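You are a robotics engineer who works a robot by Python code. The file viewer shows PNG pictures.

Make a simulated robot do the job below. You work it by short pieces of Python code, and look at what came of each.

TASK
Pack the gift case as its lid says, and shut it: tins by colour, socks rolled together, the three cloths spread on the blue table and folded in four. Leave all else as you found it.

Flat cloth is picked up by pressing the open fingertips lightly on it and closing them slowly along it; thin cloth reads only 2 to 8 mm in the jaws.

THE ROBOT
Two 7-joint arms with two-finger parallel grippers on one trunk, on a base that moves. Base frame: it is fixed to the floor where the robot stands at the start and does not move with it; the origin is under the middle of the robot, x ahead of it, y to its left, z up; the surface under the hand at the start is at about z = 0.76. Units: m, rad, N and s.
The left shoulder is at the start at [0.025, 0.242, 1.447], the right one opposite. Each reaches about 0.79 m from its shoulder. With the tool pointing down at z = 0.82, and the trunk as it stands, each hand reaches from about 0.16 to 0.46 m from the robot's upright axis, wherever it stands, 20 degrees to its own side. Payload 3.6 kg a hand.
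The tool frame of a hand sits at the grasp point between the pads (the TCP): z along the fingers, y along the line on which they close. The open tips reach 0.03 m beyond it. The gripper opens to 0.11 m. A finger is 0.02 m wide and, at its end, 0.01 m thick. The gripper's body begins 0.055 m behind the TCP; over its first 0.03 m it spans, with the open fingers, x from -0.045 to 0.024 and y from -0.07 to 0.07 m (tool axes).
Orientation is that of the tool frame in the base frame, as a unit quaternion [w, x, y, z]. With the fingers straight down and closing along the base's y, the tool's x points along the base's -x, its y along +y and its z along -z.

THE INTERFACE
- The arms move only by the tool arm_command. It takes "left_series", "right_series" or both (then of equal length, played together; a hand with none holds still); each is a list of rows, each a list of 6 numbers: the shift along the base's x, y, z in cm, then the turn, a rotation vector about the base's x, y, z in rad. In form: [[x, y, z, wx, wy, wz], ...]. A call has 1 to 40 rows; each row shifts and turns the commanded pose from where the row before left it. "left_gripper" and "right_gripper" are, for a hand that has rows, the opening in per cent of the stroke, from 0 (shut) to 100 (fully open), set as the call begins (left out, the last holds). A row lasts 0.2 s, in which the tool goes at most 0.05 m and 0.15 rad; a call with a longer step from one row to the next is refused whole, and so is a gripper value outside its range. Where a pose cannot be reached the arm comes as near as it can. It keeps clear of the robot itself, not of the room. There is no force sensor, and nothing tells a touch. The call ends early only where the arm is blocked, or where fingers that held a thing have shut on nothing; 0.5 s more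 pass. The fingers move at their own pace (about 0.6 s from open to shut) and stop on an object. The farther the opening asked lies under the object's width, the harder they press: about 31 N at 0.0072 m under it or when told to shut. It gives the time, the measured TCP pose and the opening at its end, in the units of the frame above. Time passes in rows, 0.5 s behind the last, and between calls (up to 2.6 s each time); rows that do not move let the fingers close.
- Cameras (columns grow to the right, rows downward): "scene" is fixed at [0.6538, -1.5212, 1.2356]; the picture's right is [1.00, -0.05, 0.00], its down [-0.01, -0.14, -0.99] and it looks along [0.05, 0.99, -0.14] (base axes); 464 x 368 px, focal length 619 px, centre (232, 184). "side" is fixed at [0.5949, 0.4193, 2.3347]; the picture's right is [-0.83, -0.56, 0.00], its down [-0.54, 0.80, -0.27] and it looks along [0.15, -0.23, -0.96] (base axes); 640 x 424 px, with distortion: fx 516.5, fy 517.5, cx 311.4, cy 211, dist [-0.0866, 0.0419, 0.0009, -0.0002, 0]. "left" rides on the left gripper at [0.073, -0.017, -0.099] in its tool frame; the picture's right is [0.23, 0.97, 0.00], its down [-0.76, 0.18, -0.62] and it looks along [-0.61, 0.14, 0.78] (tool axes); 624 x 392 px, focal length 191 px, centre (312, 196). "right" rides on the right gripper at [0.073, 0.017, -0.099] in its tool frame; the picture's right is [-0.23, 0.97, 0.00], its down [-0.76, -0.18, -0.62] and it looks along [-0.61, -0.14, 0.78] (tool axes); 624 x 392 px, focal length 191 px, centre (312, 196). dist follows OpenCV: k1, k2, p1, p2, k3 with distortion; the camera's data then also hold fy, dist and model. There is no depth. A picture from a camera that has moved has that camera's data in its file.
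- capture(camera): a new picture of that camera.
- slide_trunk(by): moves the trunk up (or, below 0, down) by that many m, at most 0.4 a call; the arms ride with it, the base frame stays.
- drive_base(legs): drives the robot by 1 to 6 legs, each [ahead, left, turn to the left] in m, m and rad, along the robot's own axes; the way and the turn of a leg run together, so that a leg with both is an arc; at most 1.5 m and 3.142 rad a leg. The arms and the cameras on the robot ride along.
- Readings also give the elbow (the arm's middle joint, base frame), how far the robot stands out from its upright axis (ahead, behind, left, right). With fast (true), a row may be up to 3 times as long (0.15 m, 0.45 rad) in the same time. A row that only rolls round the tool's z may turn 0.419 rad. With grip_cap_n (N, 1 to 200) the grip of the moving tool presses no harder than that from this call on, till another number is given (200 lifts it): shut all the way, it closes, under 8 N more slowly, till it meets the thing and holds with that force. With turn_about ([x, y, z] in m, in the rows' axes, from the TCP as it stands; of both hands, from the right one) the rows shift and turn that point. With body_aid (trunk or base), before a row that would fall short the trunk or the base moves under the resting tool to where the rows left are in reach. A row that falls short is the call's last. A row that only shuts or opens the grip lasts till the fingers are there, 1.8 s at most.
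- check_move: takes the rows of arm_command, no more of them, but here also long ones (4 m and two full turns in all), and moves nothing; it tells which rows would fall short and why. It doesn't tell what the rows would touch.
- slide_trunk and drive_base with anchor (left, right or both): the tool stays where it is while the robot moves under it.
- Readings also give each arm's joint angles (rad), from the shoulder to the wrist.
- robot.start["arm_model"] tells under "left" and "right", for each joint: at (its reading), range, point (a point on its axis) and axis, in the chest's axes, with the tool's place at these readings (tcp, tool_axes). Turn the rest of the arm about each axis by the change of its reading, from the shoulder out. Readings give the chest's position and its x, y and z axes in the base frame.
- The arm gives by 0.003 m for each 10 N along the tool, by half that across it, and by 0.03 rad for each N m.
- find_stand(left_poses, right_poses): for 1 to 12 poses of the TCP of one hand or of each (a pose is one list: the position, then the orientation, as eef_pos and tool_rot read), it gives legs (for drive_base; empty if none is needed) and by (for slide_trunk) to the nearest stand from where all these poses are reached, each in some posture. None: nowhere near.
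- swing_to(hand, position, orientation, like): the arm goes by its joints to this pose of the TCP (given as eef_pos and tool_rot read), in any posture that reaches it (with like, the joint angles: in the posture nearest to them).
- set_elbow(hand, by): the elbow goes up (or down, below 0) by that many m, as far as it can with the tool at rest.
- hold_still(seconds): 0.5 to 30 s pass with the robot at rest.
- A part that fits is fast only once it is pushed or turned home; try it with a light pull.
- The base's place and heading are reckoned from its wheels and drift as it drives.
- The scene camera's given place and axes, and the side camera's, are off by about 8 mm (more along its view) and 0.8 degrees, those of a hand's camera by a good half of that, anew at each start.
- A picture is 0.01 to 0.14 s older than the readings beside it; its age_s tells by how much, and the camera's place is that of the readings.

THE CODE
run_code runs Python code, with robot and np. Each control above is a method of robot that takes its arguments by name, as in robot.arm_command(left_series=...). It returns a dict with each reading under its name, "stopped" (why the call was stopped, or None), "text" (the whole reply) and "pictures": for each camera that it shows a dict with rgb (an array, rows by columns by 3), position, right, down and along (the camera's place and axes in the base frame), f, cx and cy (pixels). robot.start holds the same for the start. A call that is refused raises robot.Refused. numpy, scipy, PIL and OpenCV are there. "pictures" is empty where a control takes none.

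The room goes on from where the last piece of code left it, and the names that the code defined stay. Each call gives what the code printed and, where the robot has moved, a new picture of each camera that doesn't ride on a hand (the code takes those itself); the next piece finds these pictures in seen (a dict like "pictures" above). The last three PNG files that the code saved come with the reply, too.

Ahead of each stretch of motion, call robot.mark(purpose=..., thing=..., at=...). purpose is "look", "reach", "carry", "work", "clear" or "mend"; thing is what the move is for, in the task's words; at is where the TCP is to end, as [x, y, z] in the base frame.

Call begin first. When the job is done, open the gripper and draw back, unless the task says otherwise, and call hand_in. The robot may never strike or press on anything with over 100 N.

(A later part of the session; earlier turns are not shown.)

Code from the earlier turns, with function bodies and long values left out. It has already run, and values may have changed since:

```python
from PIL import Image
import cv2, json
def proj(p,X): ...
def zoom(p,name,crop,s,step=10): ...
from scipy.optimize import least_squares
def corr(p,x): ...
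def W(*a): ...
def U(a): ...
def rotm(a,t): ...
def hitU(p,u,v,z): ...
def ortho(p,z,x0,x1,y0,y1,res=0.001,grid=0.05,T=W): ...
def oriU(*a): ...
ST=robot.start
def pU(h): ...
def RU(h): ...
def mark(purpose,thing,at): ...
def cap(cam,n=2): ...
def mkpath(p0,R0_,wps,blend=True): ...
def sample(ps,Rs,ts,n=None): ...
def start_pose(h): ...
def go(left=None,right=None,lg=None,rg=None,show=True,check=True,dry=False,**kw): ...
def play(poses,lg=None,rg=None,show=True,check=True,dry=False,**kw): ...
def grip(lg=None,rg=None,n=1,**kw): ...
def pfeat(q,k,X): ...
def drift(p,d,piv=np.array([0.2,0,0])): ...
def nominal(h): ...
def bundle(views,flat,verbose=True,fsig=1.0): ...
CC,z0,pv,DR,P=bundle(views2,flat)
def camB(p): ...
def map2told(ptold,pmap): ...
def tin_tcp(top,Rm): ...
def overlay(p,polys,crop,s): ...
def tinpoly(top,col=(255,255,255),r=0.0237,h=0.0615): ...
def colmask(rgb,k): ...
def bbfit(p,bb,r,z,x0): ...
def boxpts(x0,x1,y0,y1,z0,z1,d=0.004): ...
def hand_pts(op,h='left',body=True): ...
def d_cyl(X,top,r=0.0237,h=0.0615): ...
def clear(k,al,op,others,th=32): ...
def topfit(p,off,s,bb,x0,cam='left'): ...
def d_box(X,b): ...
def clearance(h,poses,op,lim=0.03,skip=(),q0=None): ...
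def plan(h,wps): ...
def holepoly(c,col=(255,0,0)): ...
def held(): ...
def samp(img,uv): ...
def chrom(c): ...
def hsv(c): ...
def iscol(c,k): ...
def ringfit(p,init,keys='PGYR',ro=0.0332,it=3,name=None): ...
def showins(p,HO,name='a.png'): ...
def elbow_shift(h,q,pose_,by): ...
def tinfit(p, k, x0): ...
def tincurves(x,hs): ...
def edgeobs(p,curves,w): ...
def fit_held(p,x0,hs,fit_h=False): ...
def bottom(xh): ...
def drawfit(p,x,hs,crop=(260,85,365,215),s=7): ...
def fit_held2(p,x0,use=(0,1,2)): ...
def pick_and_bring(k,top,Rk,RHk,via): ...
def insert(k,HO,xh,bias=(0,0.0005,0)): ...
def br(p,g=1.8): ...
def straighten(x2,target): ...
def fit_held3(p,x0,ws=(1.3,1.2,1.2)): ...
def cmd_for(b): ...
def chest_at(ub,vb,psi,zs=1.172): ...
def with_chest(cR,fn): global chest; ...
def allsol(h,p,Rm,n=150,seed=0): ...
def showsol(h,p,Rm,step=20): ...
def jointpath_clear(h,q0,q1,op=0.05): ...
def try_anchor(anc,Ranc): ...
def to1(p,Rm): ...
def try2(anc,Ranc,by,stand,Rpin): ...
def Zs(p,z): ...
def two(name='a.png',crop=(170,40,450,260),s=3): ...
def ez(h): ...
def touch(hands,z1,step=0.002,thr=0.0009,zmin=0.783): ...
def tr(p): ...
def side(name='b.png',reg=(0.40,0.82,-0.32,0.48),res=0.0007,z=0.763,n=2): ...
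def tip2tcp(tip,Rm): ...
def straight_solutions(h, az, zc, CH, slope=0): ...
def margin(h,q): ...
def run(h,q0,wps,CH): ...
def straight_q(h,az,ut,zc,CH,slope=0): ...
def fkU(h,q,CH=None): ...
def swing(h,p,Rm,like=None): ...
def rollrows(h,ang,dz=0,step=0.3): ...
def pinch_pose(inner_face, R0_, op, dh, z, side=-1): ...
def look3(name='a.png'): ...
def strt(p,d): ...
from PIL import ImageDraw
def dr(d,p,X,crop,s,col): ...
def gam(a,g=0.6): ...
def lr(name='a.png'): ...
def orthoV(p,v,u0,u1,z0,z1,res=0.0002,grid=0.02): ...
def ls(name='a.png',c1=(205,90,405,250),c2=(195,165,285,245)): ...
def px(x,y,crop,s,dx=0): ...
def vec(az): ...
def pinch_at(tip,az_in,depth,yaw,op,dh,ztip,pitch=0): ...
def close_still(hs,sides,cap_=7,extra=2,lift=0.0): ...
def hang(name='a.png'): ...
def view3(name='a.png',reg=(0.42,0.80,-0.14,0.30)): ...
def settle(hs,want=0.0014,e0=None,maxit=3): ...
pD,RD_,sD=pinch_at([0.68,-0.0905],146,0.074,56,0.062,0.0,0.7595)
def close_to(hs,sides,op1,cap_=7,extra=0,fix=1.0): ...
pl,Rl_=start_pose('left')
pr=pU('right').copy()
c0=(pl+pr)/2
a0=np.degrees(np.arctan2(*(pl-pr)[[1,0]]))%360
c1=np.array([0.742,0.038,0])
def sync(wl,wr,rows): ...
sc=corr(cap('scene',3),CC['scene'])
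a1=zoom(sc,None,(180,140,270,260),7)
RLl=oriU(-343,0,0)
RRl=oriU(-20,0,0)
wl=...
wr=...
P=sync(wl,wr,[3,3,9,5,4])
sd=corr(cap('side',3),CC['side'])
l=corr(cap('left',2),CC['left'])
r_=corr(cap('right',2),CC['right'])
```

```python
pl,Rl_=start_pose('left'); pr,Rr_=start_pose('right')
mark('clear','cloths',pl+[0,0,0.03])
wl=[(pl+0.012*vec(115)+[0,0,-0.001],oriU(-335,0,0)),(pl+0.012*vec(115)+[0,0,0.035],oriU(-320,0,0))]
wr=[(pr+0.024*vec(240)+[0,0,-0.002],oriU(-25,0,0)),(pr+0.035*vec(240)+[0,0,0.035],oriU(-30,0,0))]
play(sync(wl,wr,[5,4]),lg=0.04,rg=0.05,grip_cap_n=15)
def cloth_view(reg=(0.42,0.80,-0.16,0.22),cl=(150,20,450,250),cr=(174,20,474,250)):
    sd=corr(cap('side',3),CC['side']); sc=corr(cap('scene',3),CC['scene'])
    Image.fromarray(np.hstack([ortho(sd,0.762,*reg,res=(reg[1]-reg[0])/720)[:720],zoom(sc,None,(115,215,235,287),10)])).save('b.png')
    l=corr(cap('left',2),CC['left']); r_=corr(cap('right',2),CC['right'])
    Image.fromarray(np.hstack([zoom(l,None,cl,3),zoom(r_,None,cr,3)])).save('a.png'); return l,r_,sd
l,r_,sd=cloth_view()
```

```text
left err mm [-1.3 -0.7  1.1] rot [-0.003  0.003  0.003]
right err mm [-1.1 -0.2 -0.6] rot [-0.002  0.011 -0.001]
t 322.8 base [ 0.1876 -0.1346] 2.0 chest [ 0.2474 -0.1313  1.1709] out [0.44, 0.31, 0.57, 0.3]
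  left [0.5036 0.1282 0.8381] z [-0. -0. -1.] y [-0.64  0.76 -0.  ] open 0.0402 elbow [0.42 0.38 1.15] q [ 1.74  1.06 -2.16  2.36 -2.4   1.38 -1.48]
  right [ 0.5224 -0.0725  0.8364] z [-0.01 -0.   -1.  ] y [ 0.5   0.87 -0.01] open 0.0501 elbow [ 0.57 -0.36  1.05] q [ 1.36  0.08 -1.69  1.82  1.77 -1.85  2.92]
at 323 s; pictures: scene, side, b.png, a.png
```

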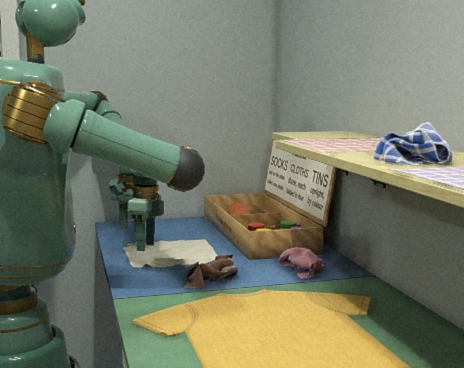

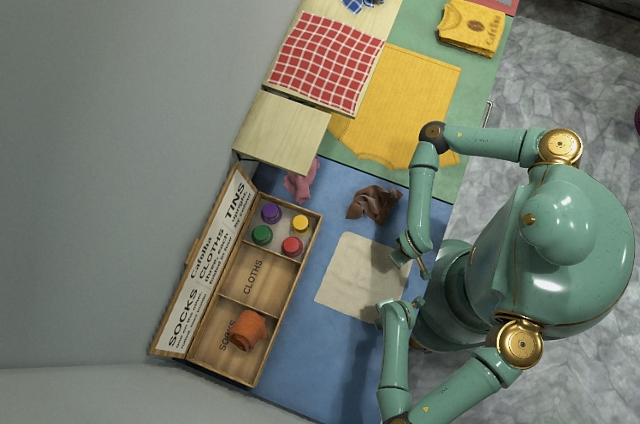

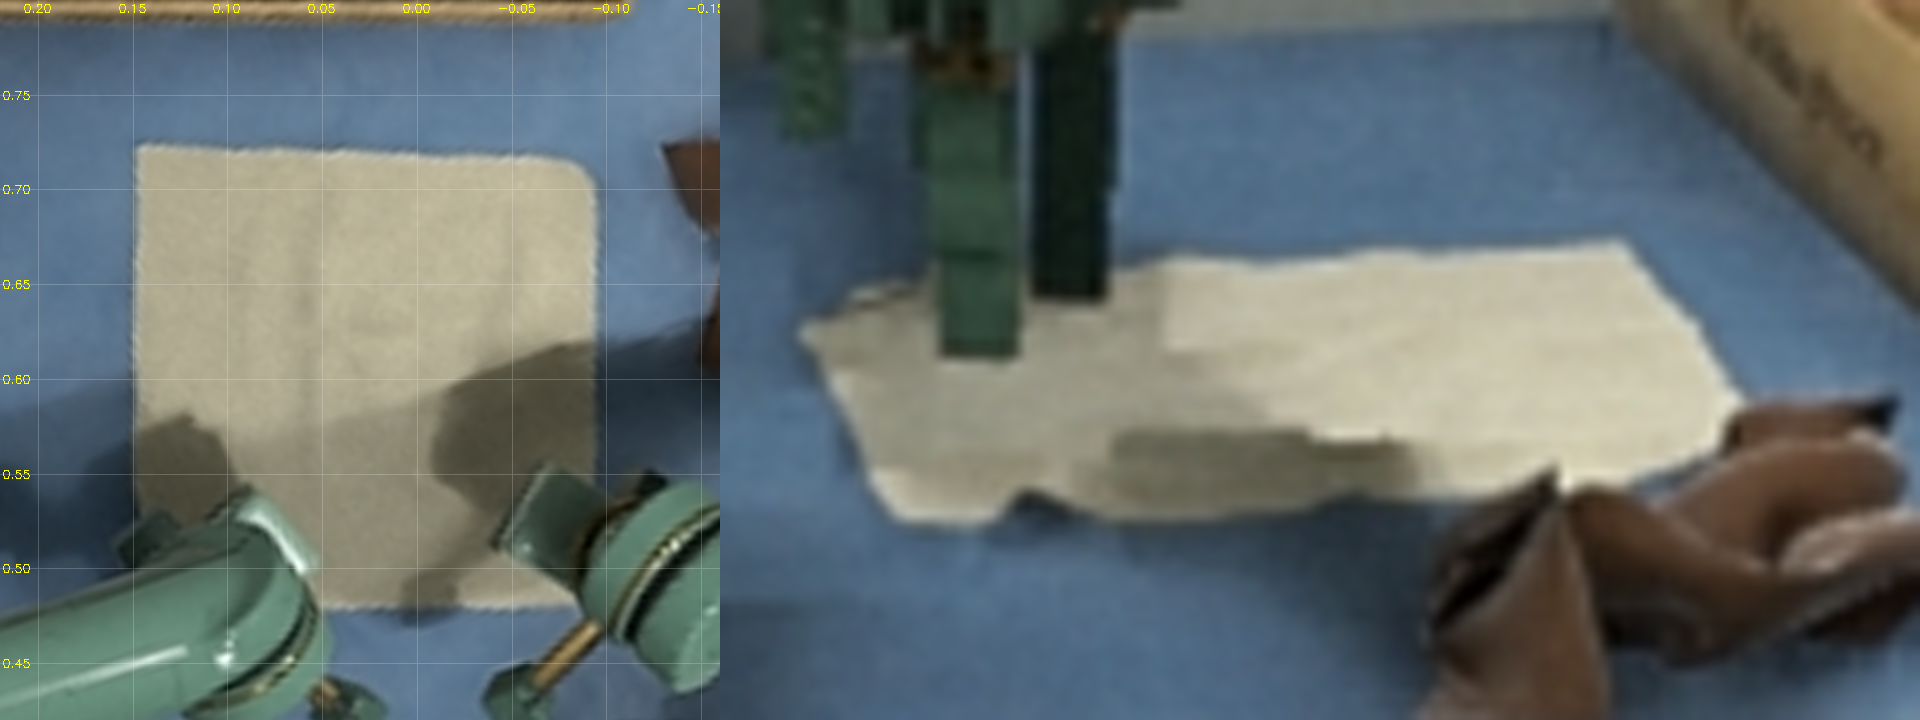

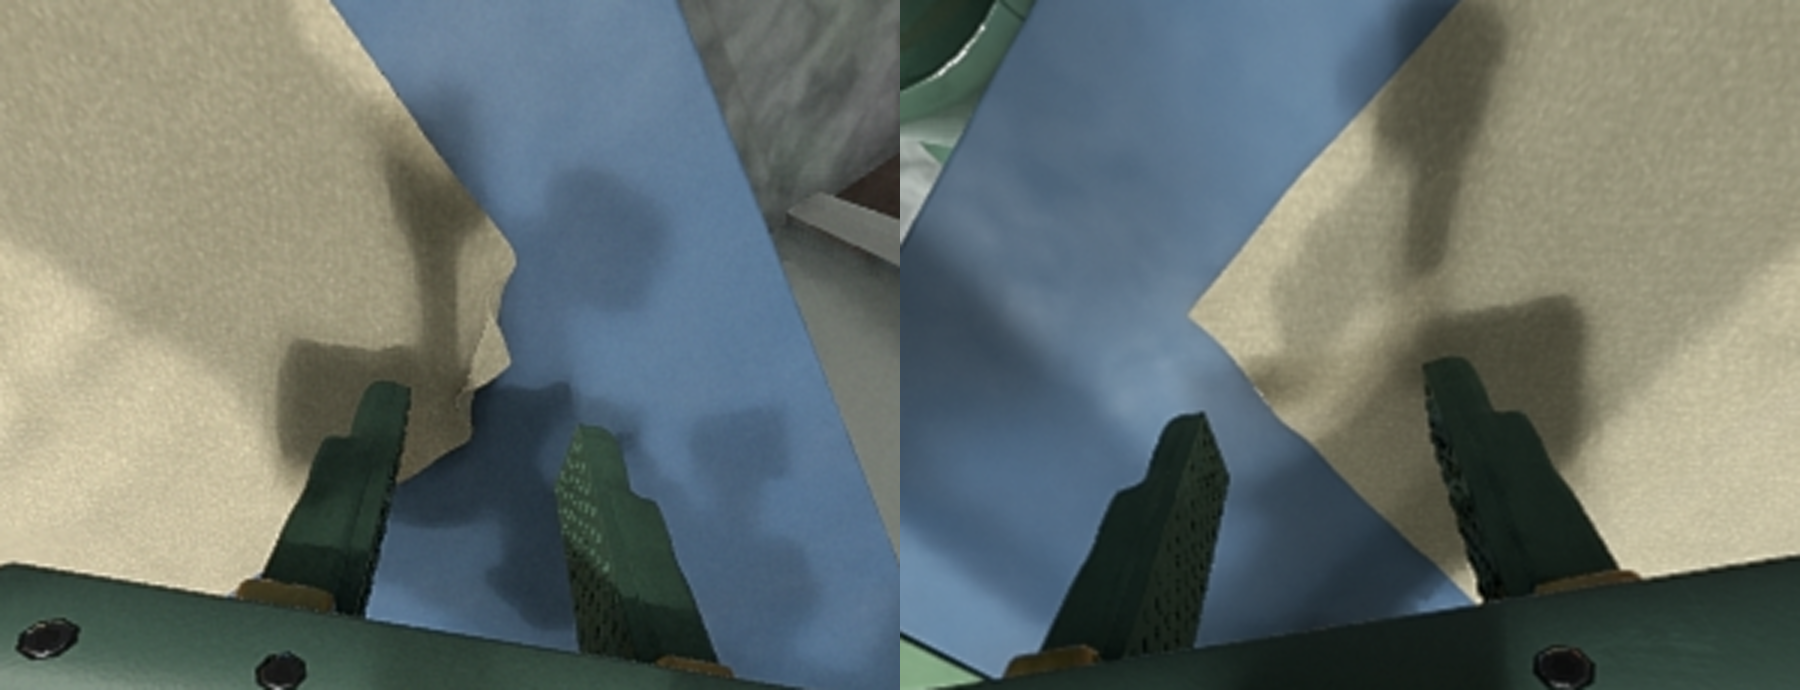

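```python
l=corr(cap('left',4),CC['left']); r_=corr(cap('right',4),CC['right'])
Image.fromarray(np.hstack([ortho(l,0.763,0.46,0.56,0.06,0.17,res=0.000125,grid=0.01),ortho(r_,0.763,0.46,0.56,-0.12,-0.01,res=0.000125,grid=0.01)])).save('a.png')
Image.fromarray(np.hstack([ortho(l,0.763,0.44,0.78,-0.14,0.2,res=0.0004),ortho(r_,0.763,0.44,0.78,-0.14,0.2,res=0.0004)])).save('b.png')
```

```text
at 323 s; pictures: a.png, b.png
```

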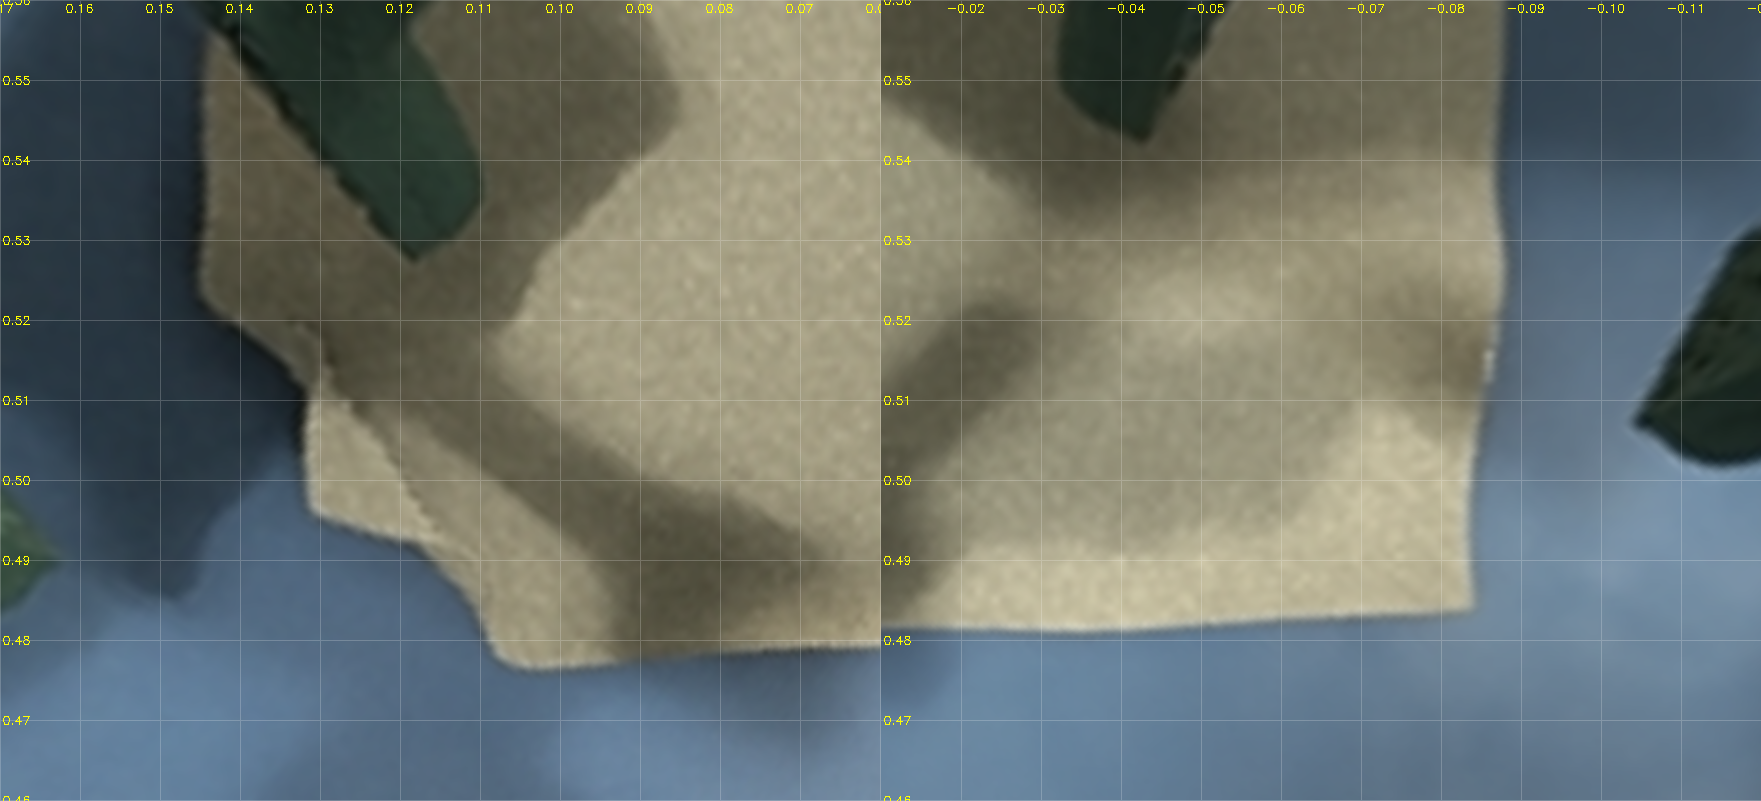

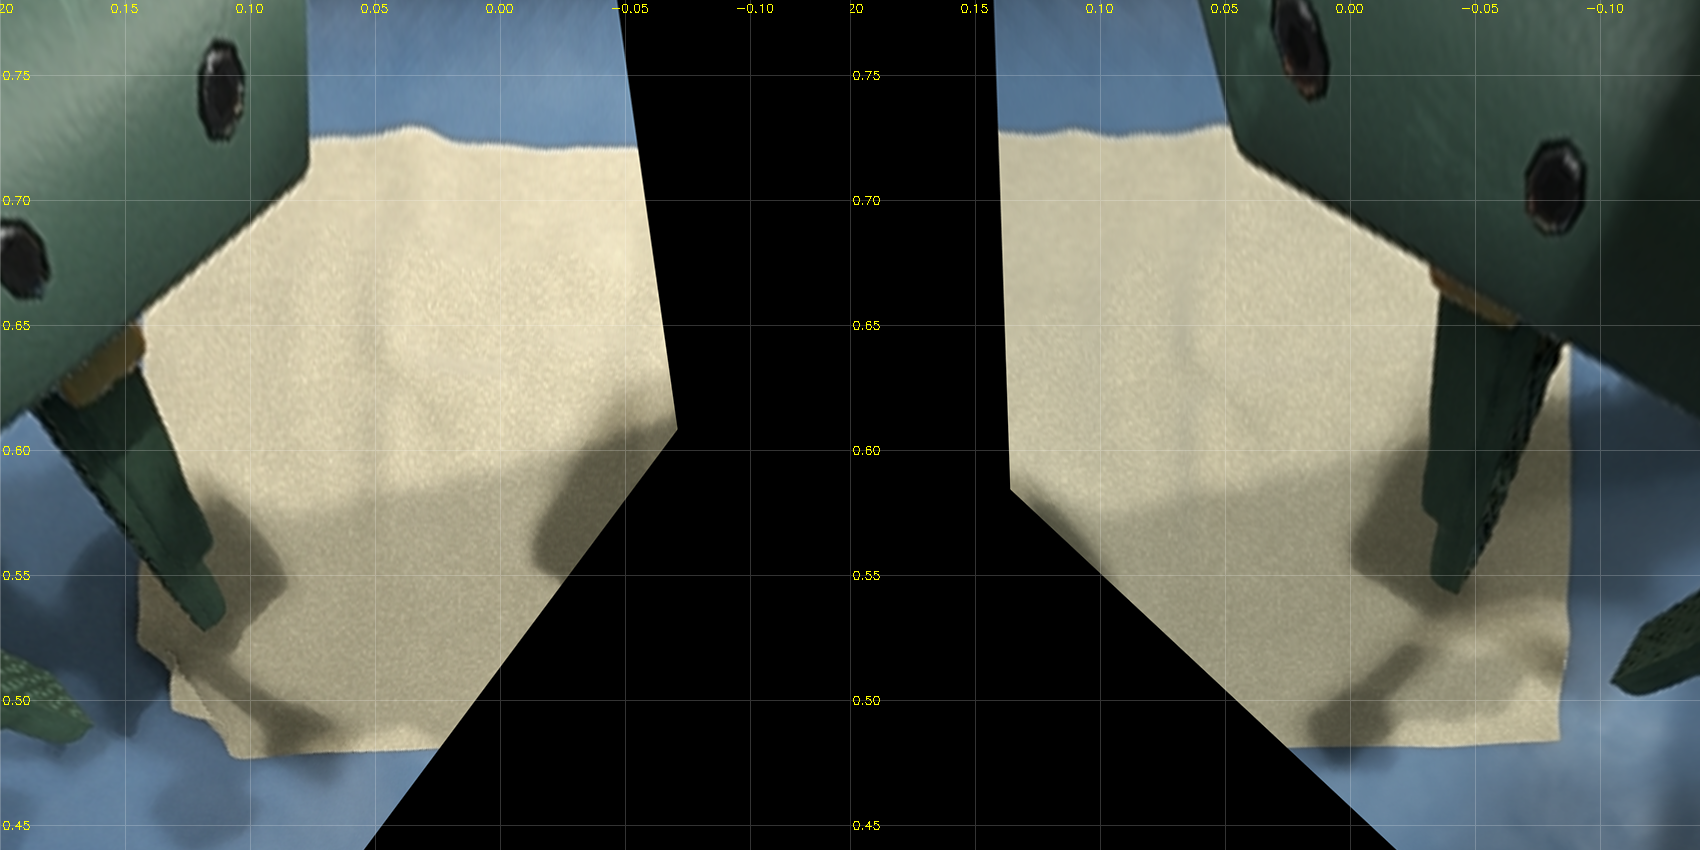

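```python
pA,RA,sA=pinch_at([0.4775,0.100],0,0.041,-270,0.044,0.0018,0.7605)
pB,RB,sB=pinch_at([0.4825,-0.062],0,0.041,90,0.044,0.0018,0.7595)
wl=[(pA+[0.004,0.004,0.04],oriU(-285,0,0)),(pA+[0,0,0.02],RA)]
wr=[(pB+[0.012,-0.004,0.045],oriU(70,0,0)),(pB+[0,0,0.02],RB)]
P=sync(wl,wr,[13,4])
for h in P: o=clearance(h,P[h],0.044); print(max(x[2][3][1] for x in o))
mark('reach','cloths',pA)
play(P,lg=0.044,rg=0.044)
l=corr(cap('left',2),CC['left']); r_=corr(cap('right',2),CC['right'])
Image.fromarray(np.hstack([ortho(l,0.763,0.46,0.56,0.06,0.17,res=0.000125,grid=0.01),ortho(r_,0.763,0.46,0.56,-0.12,-0.01,res=0.000125,grid=0.01)])).save('a.png')
```

```text
left 17 rows; ik err 0.0002 end q [ 1.48  0.99 -2.    2.35 -2.6   1.47 -0.53] elbow [0.43 0.36 1.11] {('table', 'hand'): (0.02, 16)}
0.37596497134811546
right 17 rows; ik err 0.0002 end q [ 1.17  0.05 -1.63  1.81  1.63 -2.    0.89] elbow [ 0.54 -0.35  1.  ] {('table', 'hand'): (0.019, 16)}
-0.3482371113167718
left err mm [-1.8 -0.8  0.8] rot [-0.002  0.002  0.003]
right err mm [-0.8  0.3  0.7] rot [-0.008  0.     0.   ]
t 326.6 base [ 0.1876 -0.1346] 2.0 chest [ 0.2473 -0.1314  1.1714] out [0.41, 0.31, 0.56, 0.3]
  left [0.4937 0.0992 0.8106] z [ 0.03 -0.   -1.  ] y [-1.   -0.   -0.03] open 0.0444 elbow [0.44 0.36 1.11] q [ 1.49  0.98 -2.01  2.35 -2.6   1.46 -0.51]
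  right [ 0.4997 -0.0617  0.8095] z [ 0.03 -0.01 -1.  ] y [-1.   -0.   -0.03] open 0.045 elbow [ 0.54 -0.35  1.  ] q [ 1.18  0.04 -1.64  1.81  1.64 -2.    0.9 ]
at 327 s; pictures: scene, side, a.png
```

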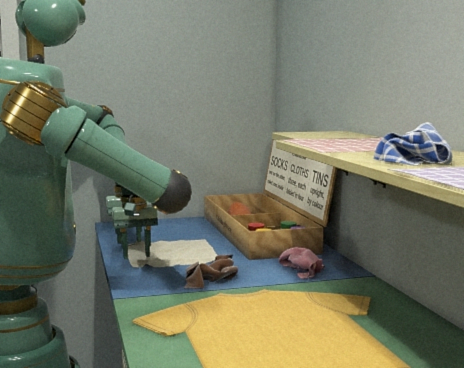

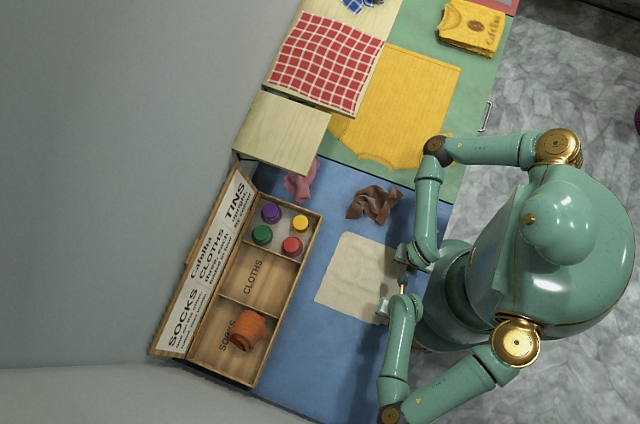

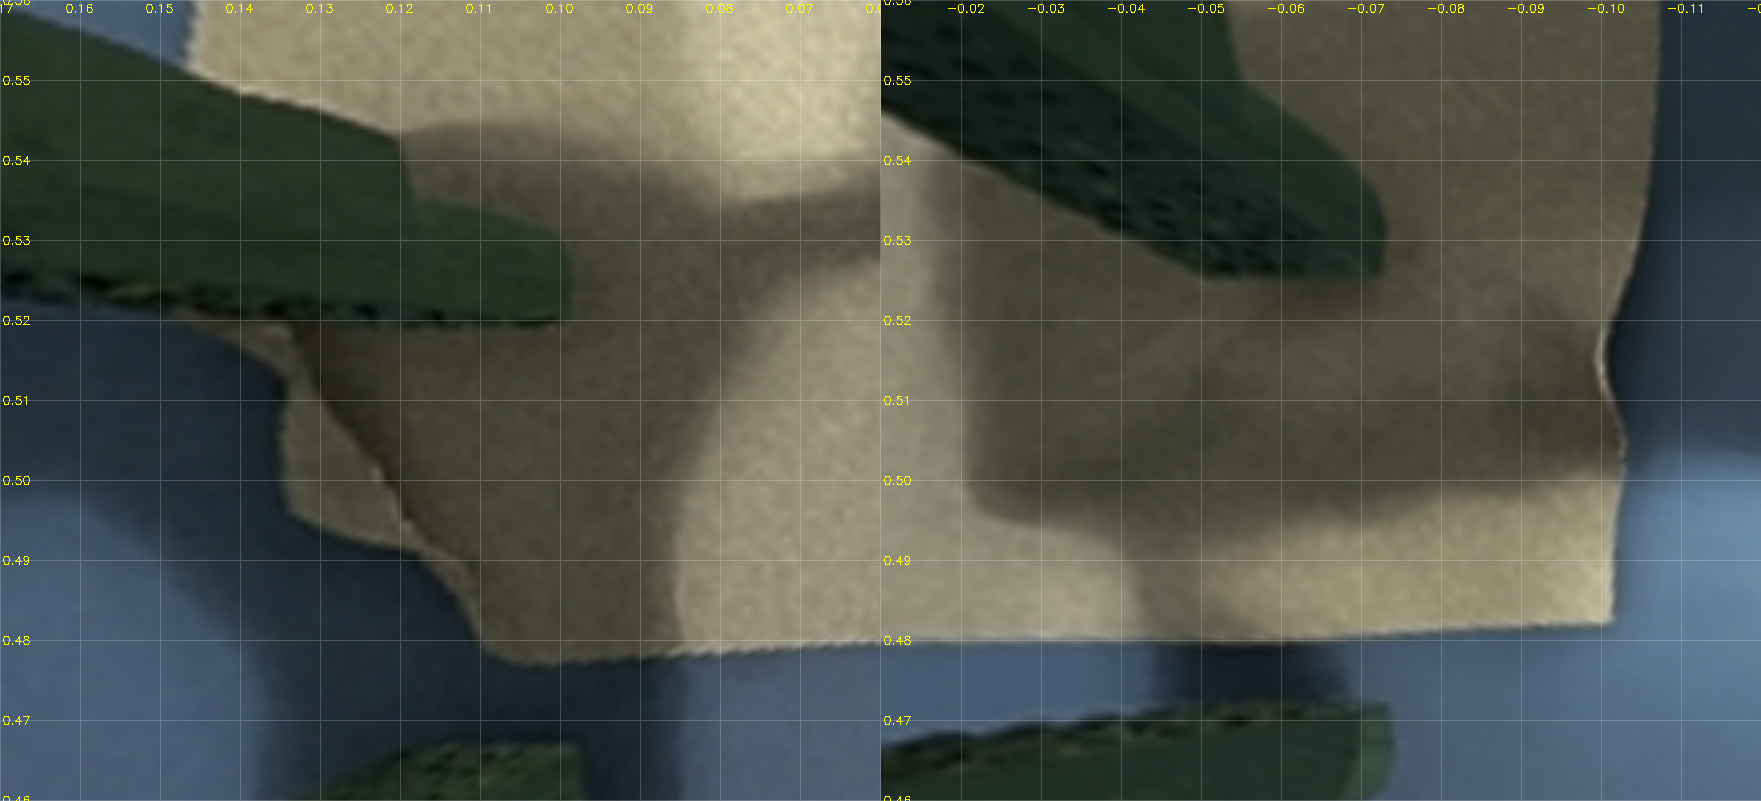

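```python
print(CC)
def tips(h):
    op=ST[h+'_opening']; p=pU(h); Rm=RU(h)
    return np.array([p+Rm@np.array([x,s*op/2,0.03]) for s in(-1,1) for x in(0.01,-0.01)])
ims=[]
for h,p in(('left',l),('right',r_)):
    crop=(245,120,385,220); im=Image.fromarray(gam(zoom(p,None,crop,6),0.7)); d=ImageDraw.Draw(im)
    q=(proj(p,np.array([W(x) for x in tips(h)]))+0.5-np.array(crop[:2]))*6; print(q.round())
    for a in q: d.ellipse([a[0]-3,a[1]-3,a[0]+3,a[1]+3],outline=(255,0,0))
    ims.append(np.asarray(im))
Image.fromarray(np.hstack(ims)).save('a.png')
```

```text
{'side': array([ 0.0015,  0.0032, -0.0136, -0.0078, -0.0032,  0.0073]), 'left': array([-0.0002,  0.0018, -0.0006,  0.0017, -0.0043, -0.0006]), 'right': array([ 0.0016, -0.0026,  0.0017,  0.0021,  0.0027,  0.0026]), 'scene': array([ 0.0048,  0.0025,  0.0032, -0.0264,  0.0021, -0.0017])}
[[251. 173.]
 [229. 312.]
 [599. 248.]
 [551. 376.]]
[[200. 288.]
 [250. 415.]
 [561. 213.]
 [583. 351.]]
at 327 s; pictures: a.png
```

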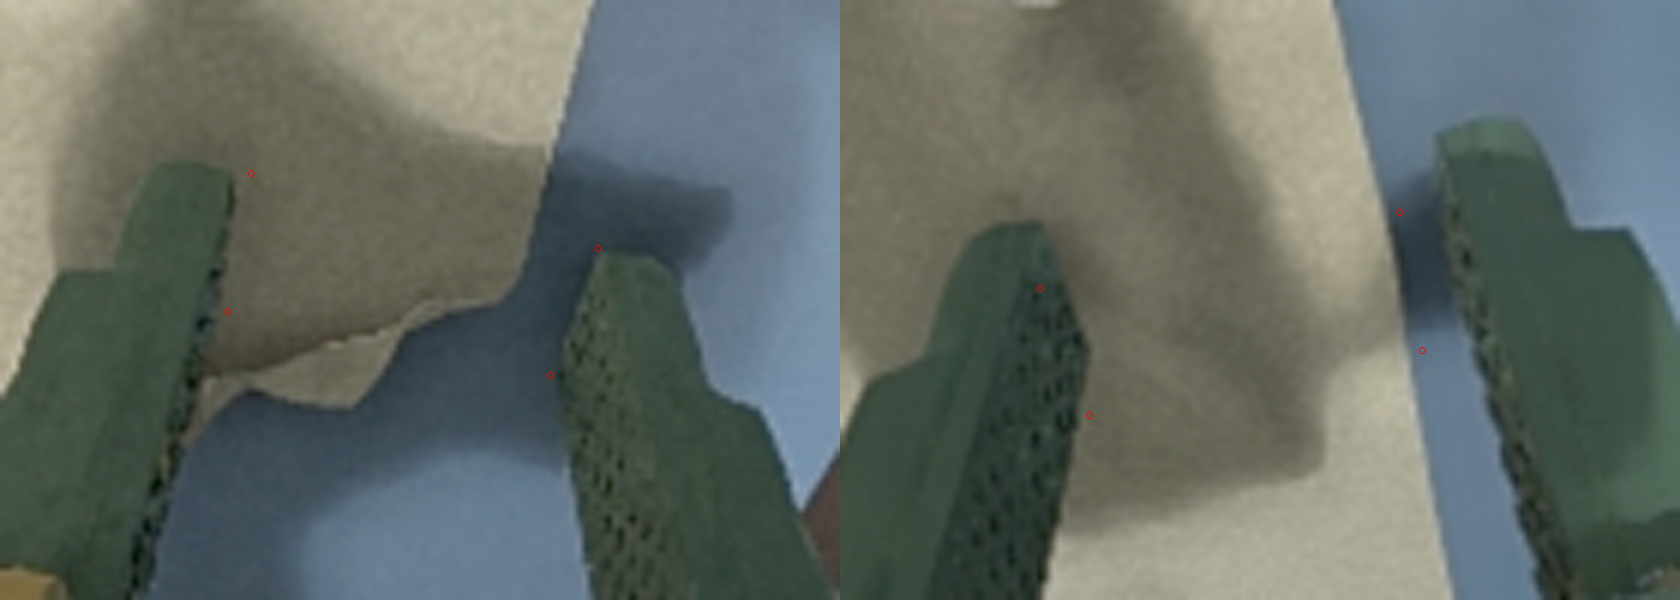

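```python
rr=cap('right',1); op=ST['right_opening']+0.003; p=pU('right'); Rm=RU('right')
X=np.array([W(p+Rm@np.array(a)) for a in([0.01,-op/2,0.03],[-0.01,-op/2,0.03],[0.01,op/2,0.03])])
obs=np.array([px(205,220,(245,120),6),px(250,352,(245,120),6),px(597,133,(245,120),6)])
print(proj(rr,X)-obs)
x0=CC['right'].copy()
f=lambda x:np.r_[(proj(corr(rr,x),X)-obs).ravel()/1.0,x[:3]/0.006,x[3:]/0.008]
s_=least_squares(f,np.zeros(6)); print(s_.x.round(4),s_.fun.round(1))
CC['right_old']=x0; CC['right']=s_.x
r_=corr(cap('right',2),CC['right'])
Image.fromarray(np.hstack([ortho(r_,0.762,0.46,0.56,-0.12,-0.01,res=0.000125,grid=0.01),ortho(r_,0.762,0.44,0.76,-0.12,0.2,res=0.0004)])).save('a.png')
```

```text
[[ 0.4241  8.2628]
 [ 0.9685  7.3467]
 [-1.4628  9.4529]]
[-0.0002  0.0053  0.0041 -0.0015  0.0004 -0.0002] [-0.3 -0.2  0.5  0.1 -0.2  0.2 -0.   0.9  0.7 -0.2  0.  -0. ]
Traceback (most recent call last):
  File "code142", line 10, in <module>
    Image.fromarray(np.hstack([ortho(r_,0.762,0.46,0.56,-0.12,-0.01,res=0.000125,grid=0.01),ortho(r_,0.762,0.44,0.76,-0.12,0.2,res=0.0004)])).save('a.png')
                    ~~~~~~~~~^^^^^^^^^^^^^^^^^^^^^^^^^^^^^^^^^^^^^^^^^^^^^^^^^^^^^^^^^^^^^^^^^^^^^^^^^^^^^^^^^^^^^^^^^^^^^^^^^^^^^^^^^^^^^^^
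ValueError: all the input array dimensions except for the concatenation axis must match exactly, but along dimension 0, the array at index 0 has size 801 and the array at index 1 has size 800
at 327 s; pictures: none, as the robot has not moved
```

```python
def hs_(*ims):
    H=min(a.shape[0] for a in ims); return Image.fromarray(np.hstack([a[:H] for a in ims]))
r_=corr(cap('right',2),CC['right'])
print('right corner',hitU(r_,*proj(corr(cap('right',1),CC['right_old']),W([0.4822,-0.1013,0.763]))[0],0.762))
def close_tilt(hs,sides,op1,dh=0.0018,cap_=7,extra=0,thmax=0.09):
    """shut slowly; the inner fingertip rests, the hand leans more so that the outer tip stays dh lower"""
    op0={h:ST[h+'_opening'] for h in hs}; n=int(np.ceil((max(op0.values())-op1)/0.00264))+extra; P={}
    for h in hs:
        p,Rm=start_pose(h); s=sides[h]; I=p+Rm@np.array([0,s*op0[h]/2,0.03]); th0=np.arcsin(-s*Rm[2,1]*-1); P[h]=[]
        for i in range(1,n+1):
            op=max(op0[h]-0.00264*i,op1,0.005); th=max(th0,min(thmax,dh/(op+0.012))) if dh>0 else th0
            R1=Rm@rotm([1,0,0],-s*(th-th0)); P[h].append((I-R1@np.array([0,s*op/2,0.03]),R1))
    return play(P,op1 if 'left' in hs else None,op1 if 'right' in hs else None,check=False,grip_cap_n=cap_)
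pA,RA,sA=pinch_at([0.4775,0.098],0,0.041,-270,0.044,0.0018,0.7605)
pB,RB,sB=pinch_at([0.4825,-0.068],0,0.041,90,0.044,0.0018,0.7595)
print(sA,sB,RA[2,1],RB[2,1])
go(left=[(pA+[0,0,0.009],RA,0.006),(pA,RA,0.004)],right=[(pB+[0,0,0.009],RB,0.006),(pB,RB,0.004)],show=False)
E0={'left':0.0003,'right':-0.0004}
settle(['left','right'],want=0.0025,e0=E0); print(pU('left'),pU('right'),RU('left')[:,1],RU('right')[:,1])
mark('work','cloths',pA+[0.02,0,0])
close_tilt(['left','right'],{'left':sA,'right':sB},0.026)
def fing(name='a.png'):
    l=corr(cap('left',2),CC['left']); r_=corr(cap('right',2),CC['right']); hs_(gam(zoom(l,None,(230,80,400,230),5),0.75),gam(zoom(r_,None,(230,80,400,230),5),0.75)).save(name); return l,r_
l,r_=fing()
```

```text
right corner [ 0.4863 -0.0929  0.762 ]
-1 -1 -0.03214285714285715 -0.03214285714285715
give mm {'left': np.float64(2.1), 'right': np.float64(1.7)}
give mm {'left': np.float64(2.1), 'right': np.float64(2.6)}
[0.4941 0.0969 0.7922] [ 0.4994 -0.0676  0.7902] [-0.9996 -0.0032 -0.0269] [-0.9995 -0.0005 -0.0322]
left err mm [-3.7 -1.4  2.6] rot [-0.004  0.011 -0.005]
right err mm [-2.7  0.6  2.3] rot [-0.005  0.002  0.003]
t 330.6 base [ 0.1876 -0.1346] 2.0 chest [ 0.2463 -0.1314  1.1715] out [0.4, 0.31, 0.55, 0.3]
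  left [0.5004 0.0966 0.7925] z [ 0.04 -0.   -1.  ] y [-1.    0.01 -0.04] open 0.0246 elbow [0.44 0.36 1.1 ] q [ 1.45  0.95 -2.01  2.29 -2.62  1.42 -0.51]
  right [ 0.5069 -0.0674  0.7904] z [ 0.04 -0.   -1.  ] y [-1.   -0.   -0.04] open 0.0255 elbow [ 0.53 -0.35  0.99] q [ 1.12  0.06 -1.64  1.78  1.56 -1.98  0.84]
at 331 s; pictures: scene, side, a.png
```

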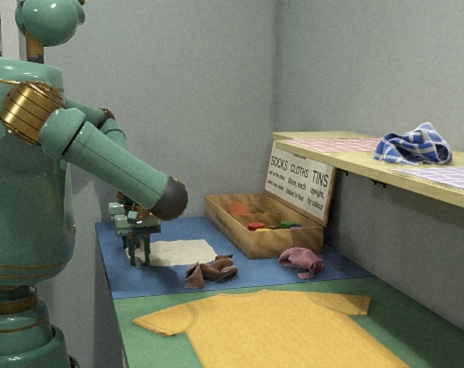

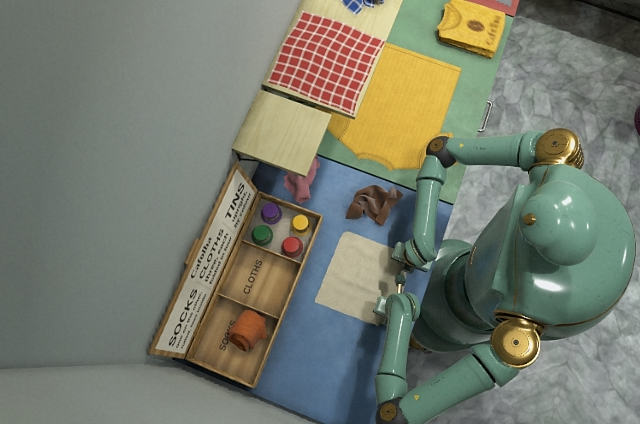

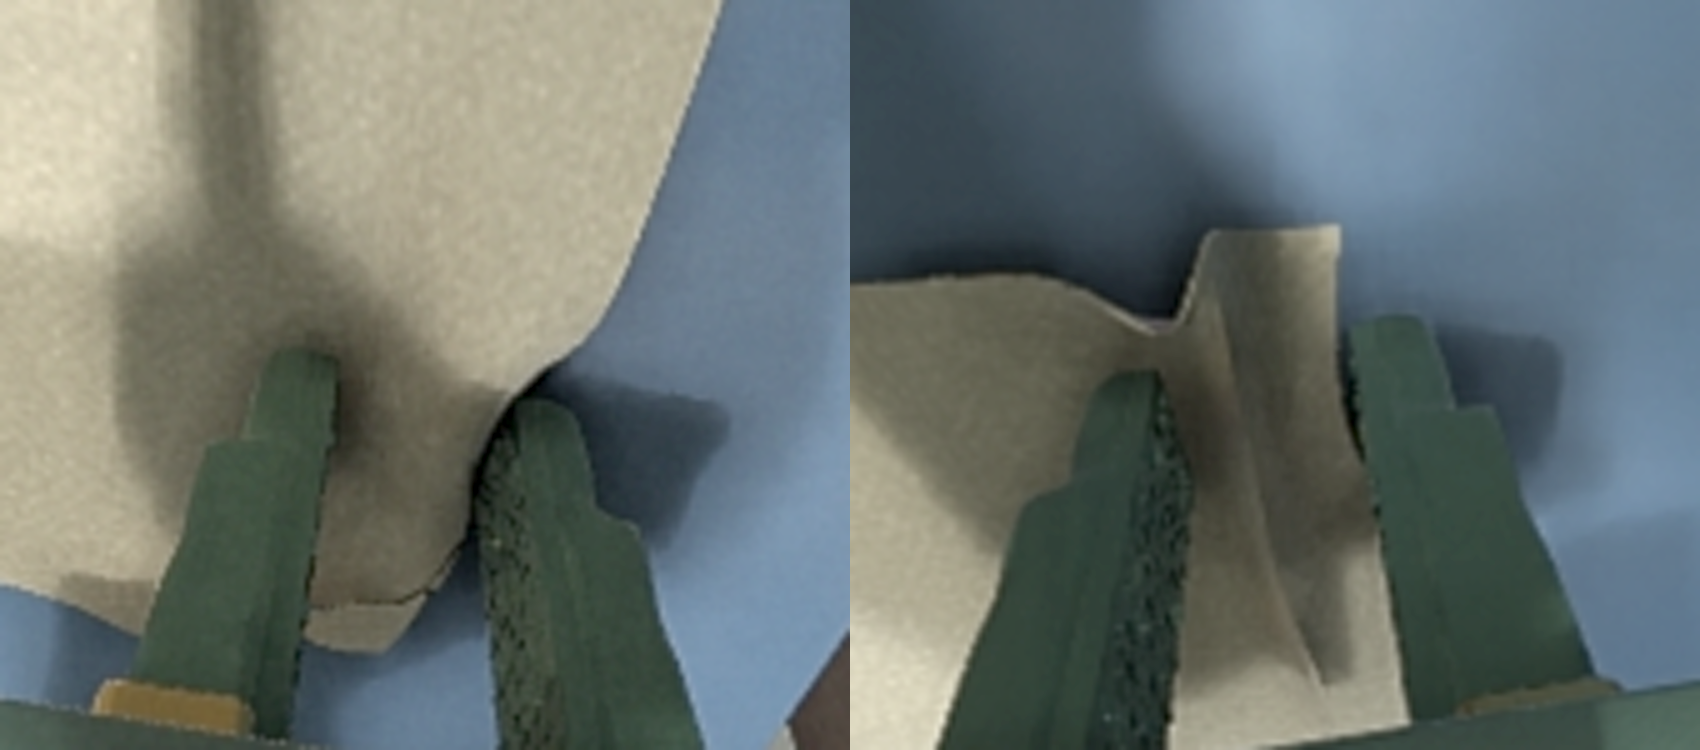

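```python
close_tilt(['left','right'],{'left':sA,'right':sB},0.0,extra=0)
l,r_=fing()
```

```text
left err mm [-3.  -1.7  2.8] rot [-0.001  0.015 -0.004]
right err mm [-1.3  0.5  2. ] rot [-0.004 -0.001  0.003]
t 332.7 base [ 0.1877 -0.1346] 2.0 chest [ 0.2465 -0.1314  1.1715] out [0.4, 0.31, 0.55, 0.3]
  left [0.5097 0.0963 0.7929] z [ 0.08 -0.   -1.  ] y [-1.    0.   -0.08] open 0.0111 elbow [0.44 0.36 1.1 ] q [ 1.45  0.95 -2.01  2.29 -2.66  1.42 -0.5 ]
  right [ 0.5173 -0.0675  0.7904] z [ 0.09 -0.   -1.  ] y [-1.   -0.   -0.09] open 0.0024 elbow [ 0.53 -0.35  0.99] q [ 1.13  0.06 -1.64  1.78  1.52 -1.98  0.83]
at 333 s; pictures: scene, side, a.png
```

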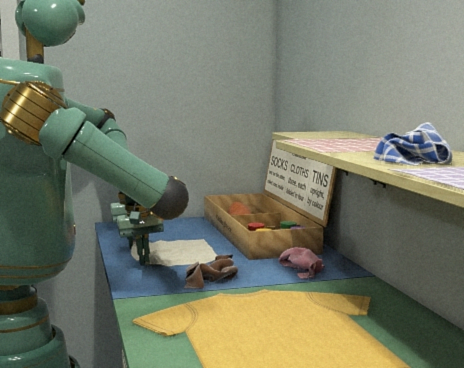

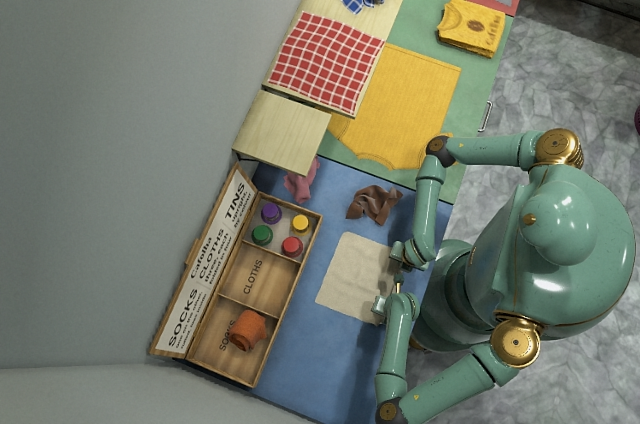

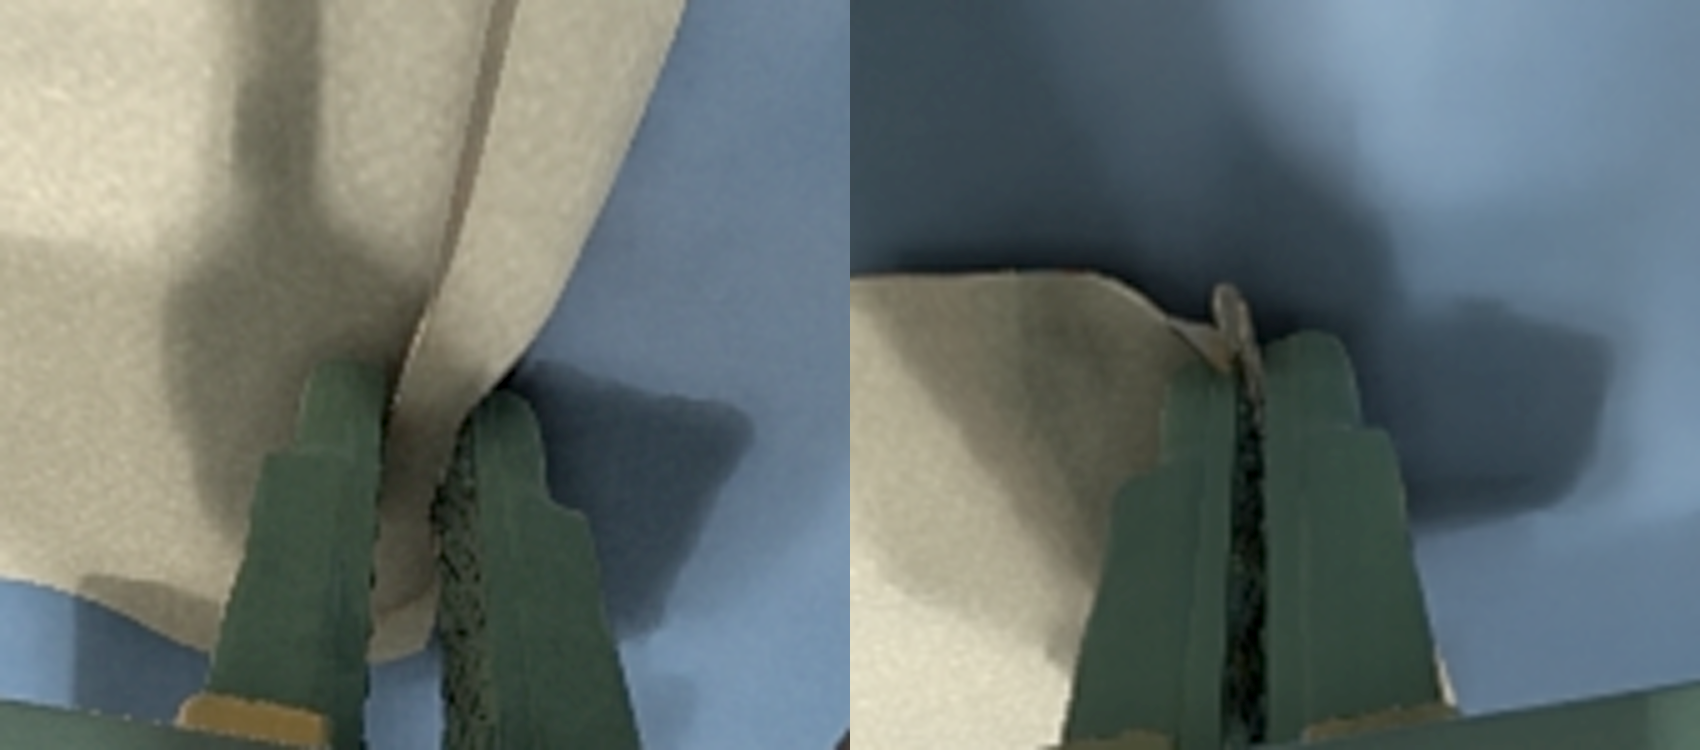

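```python
pl,Rl_=start_pose('left'); pr,Rr_=start_pose('right')
RLf=oriU(-270,0,0); RRf=oriU(90,0,0)
arc=[(0.0,0.008),(0.018,0.034),(0.052,0.062),(0.092,0.068),(0.135,0.042),(0.163,0.014)]
wl=[([0.515+a,0.098,0.7925+b],RLf if i else Rl_) for i,(a,b) in enumerate(arc)]
wr=[([0.520+a*0.975,-0.068,0.7905+b],RRf if i else Rr_) for i,(a,b) in enumerate(arc)]
P=sync(wl,wr,[3,3,3,3,4,4])
for h in P: o=clearance(h,P[h],0.01); print(max(x[2][3][1] for x in o))
mark('work','cloths',wl[-1][0])
play(P,lg=0,rg=0,grip_cap_n=10)
l,r_,sd=cloth_view()
```

```text
left 20 rows; ik err 0.0002 end q [ 1.55  0.69 -1.86  1.63 -2.14  1.39 -1.01] elbow [0.5  0.3  1.11] {('table', 'hand'): (0.003, 0)}
0.3572755817028817
right 20 rows; ik err 0.0 end q [ 1.21 -0.03 -1.37  1.15  1.61 -1.86  0.2 ] elbow [ 0.55 -0.32  1.02] {('table', 'hand'): (0.002, 0)}
-0.3235280173126267
left err mm [-1.5 -1.8  0.6] rot [-0.001  0.002  0.   ]
right err mm [-1.1  0.3 -0.7] rot [-0.007 -0.008  0.003]
t 337.3 base [ 0.1876 -0.1346] 2.0 chest [ 0.2474 -0.1313  1.1712] out [0.55, 0.31, 0.49, 0.3]
  left [0.6765 0.0962 0.8071] z [-0. -0. -1.] y [-1. -0.  0.] open 0.0099 elbow [0.5  0.3  1.11] q [ 1.54  0.7  -1.85  1.64 -2.16  1.4  -1.  ]
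  right [ 0.6779 -0.0677  0.8038] z [ 0.01 -0.01 -1.  ] y [-1.   -0.   -0.01] open 0.0024 elbow [ 0.55 -0.32  1.02] q [ 1.22 -0.03 -1.39  1.17  1.61 -1.87  0.22]
at 337 s; pictures: scene, side, b.png, a.png
```

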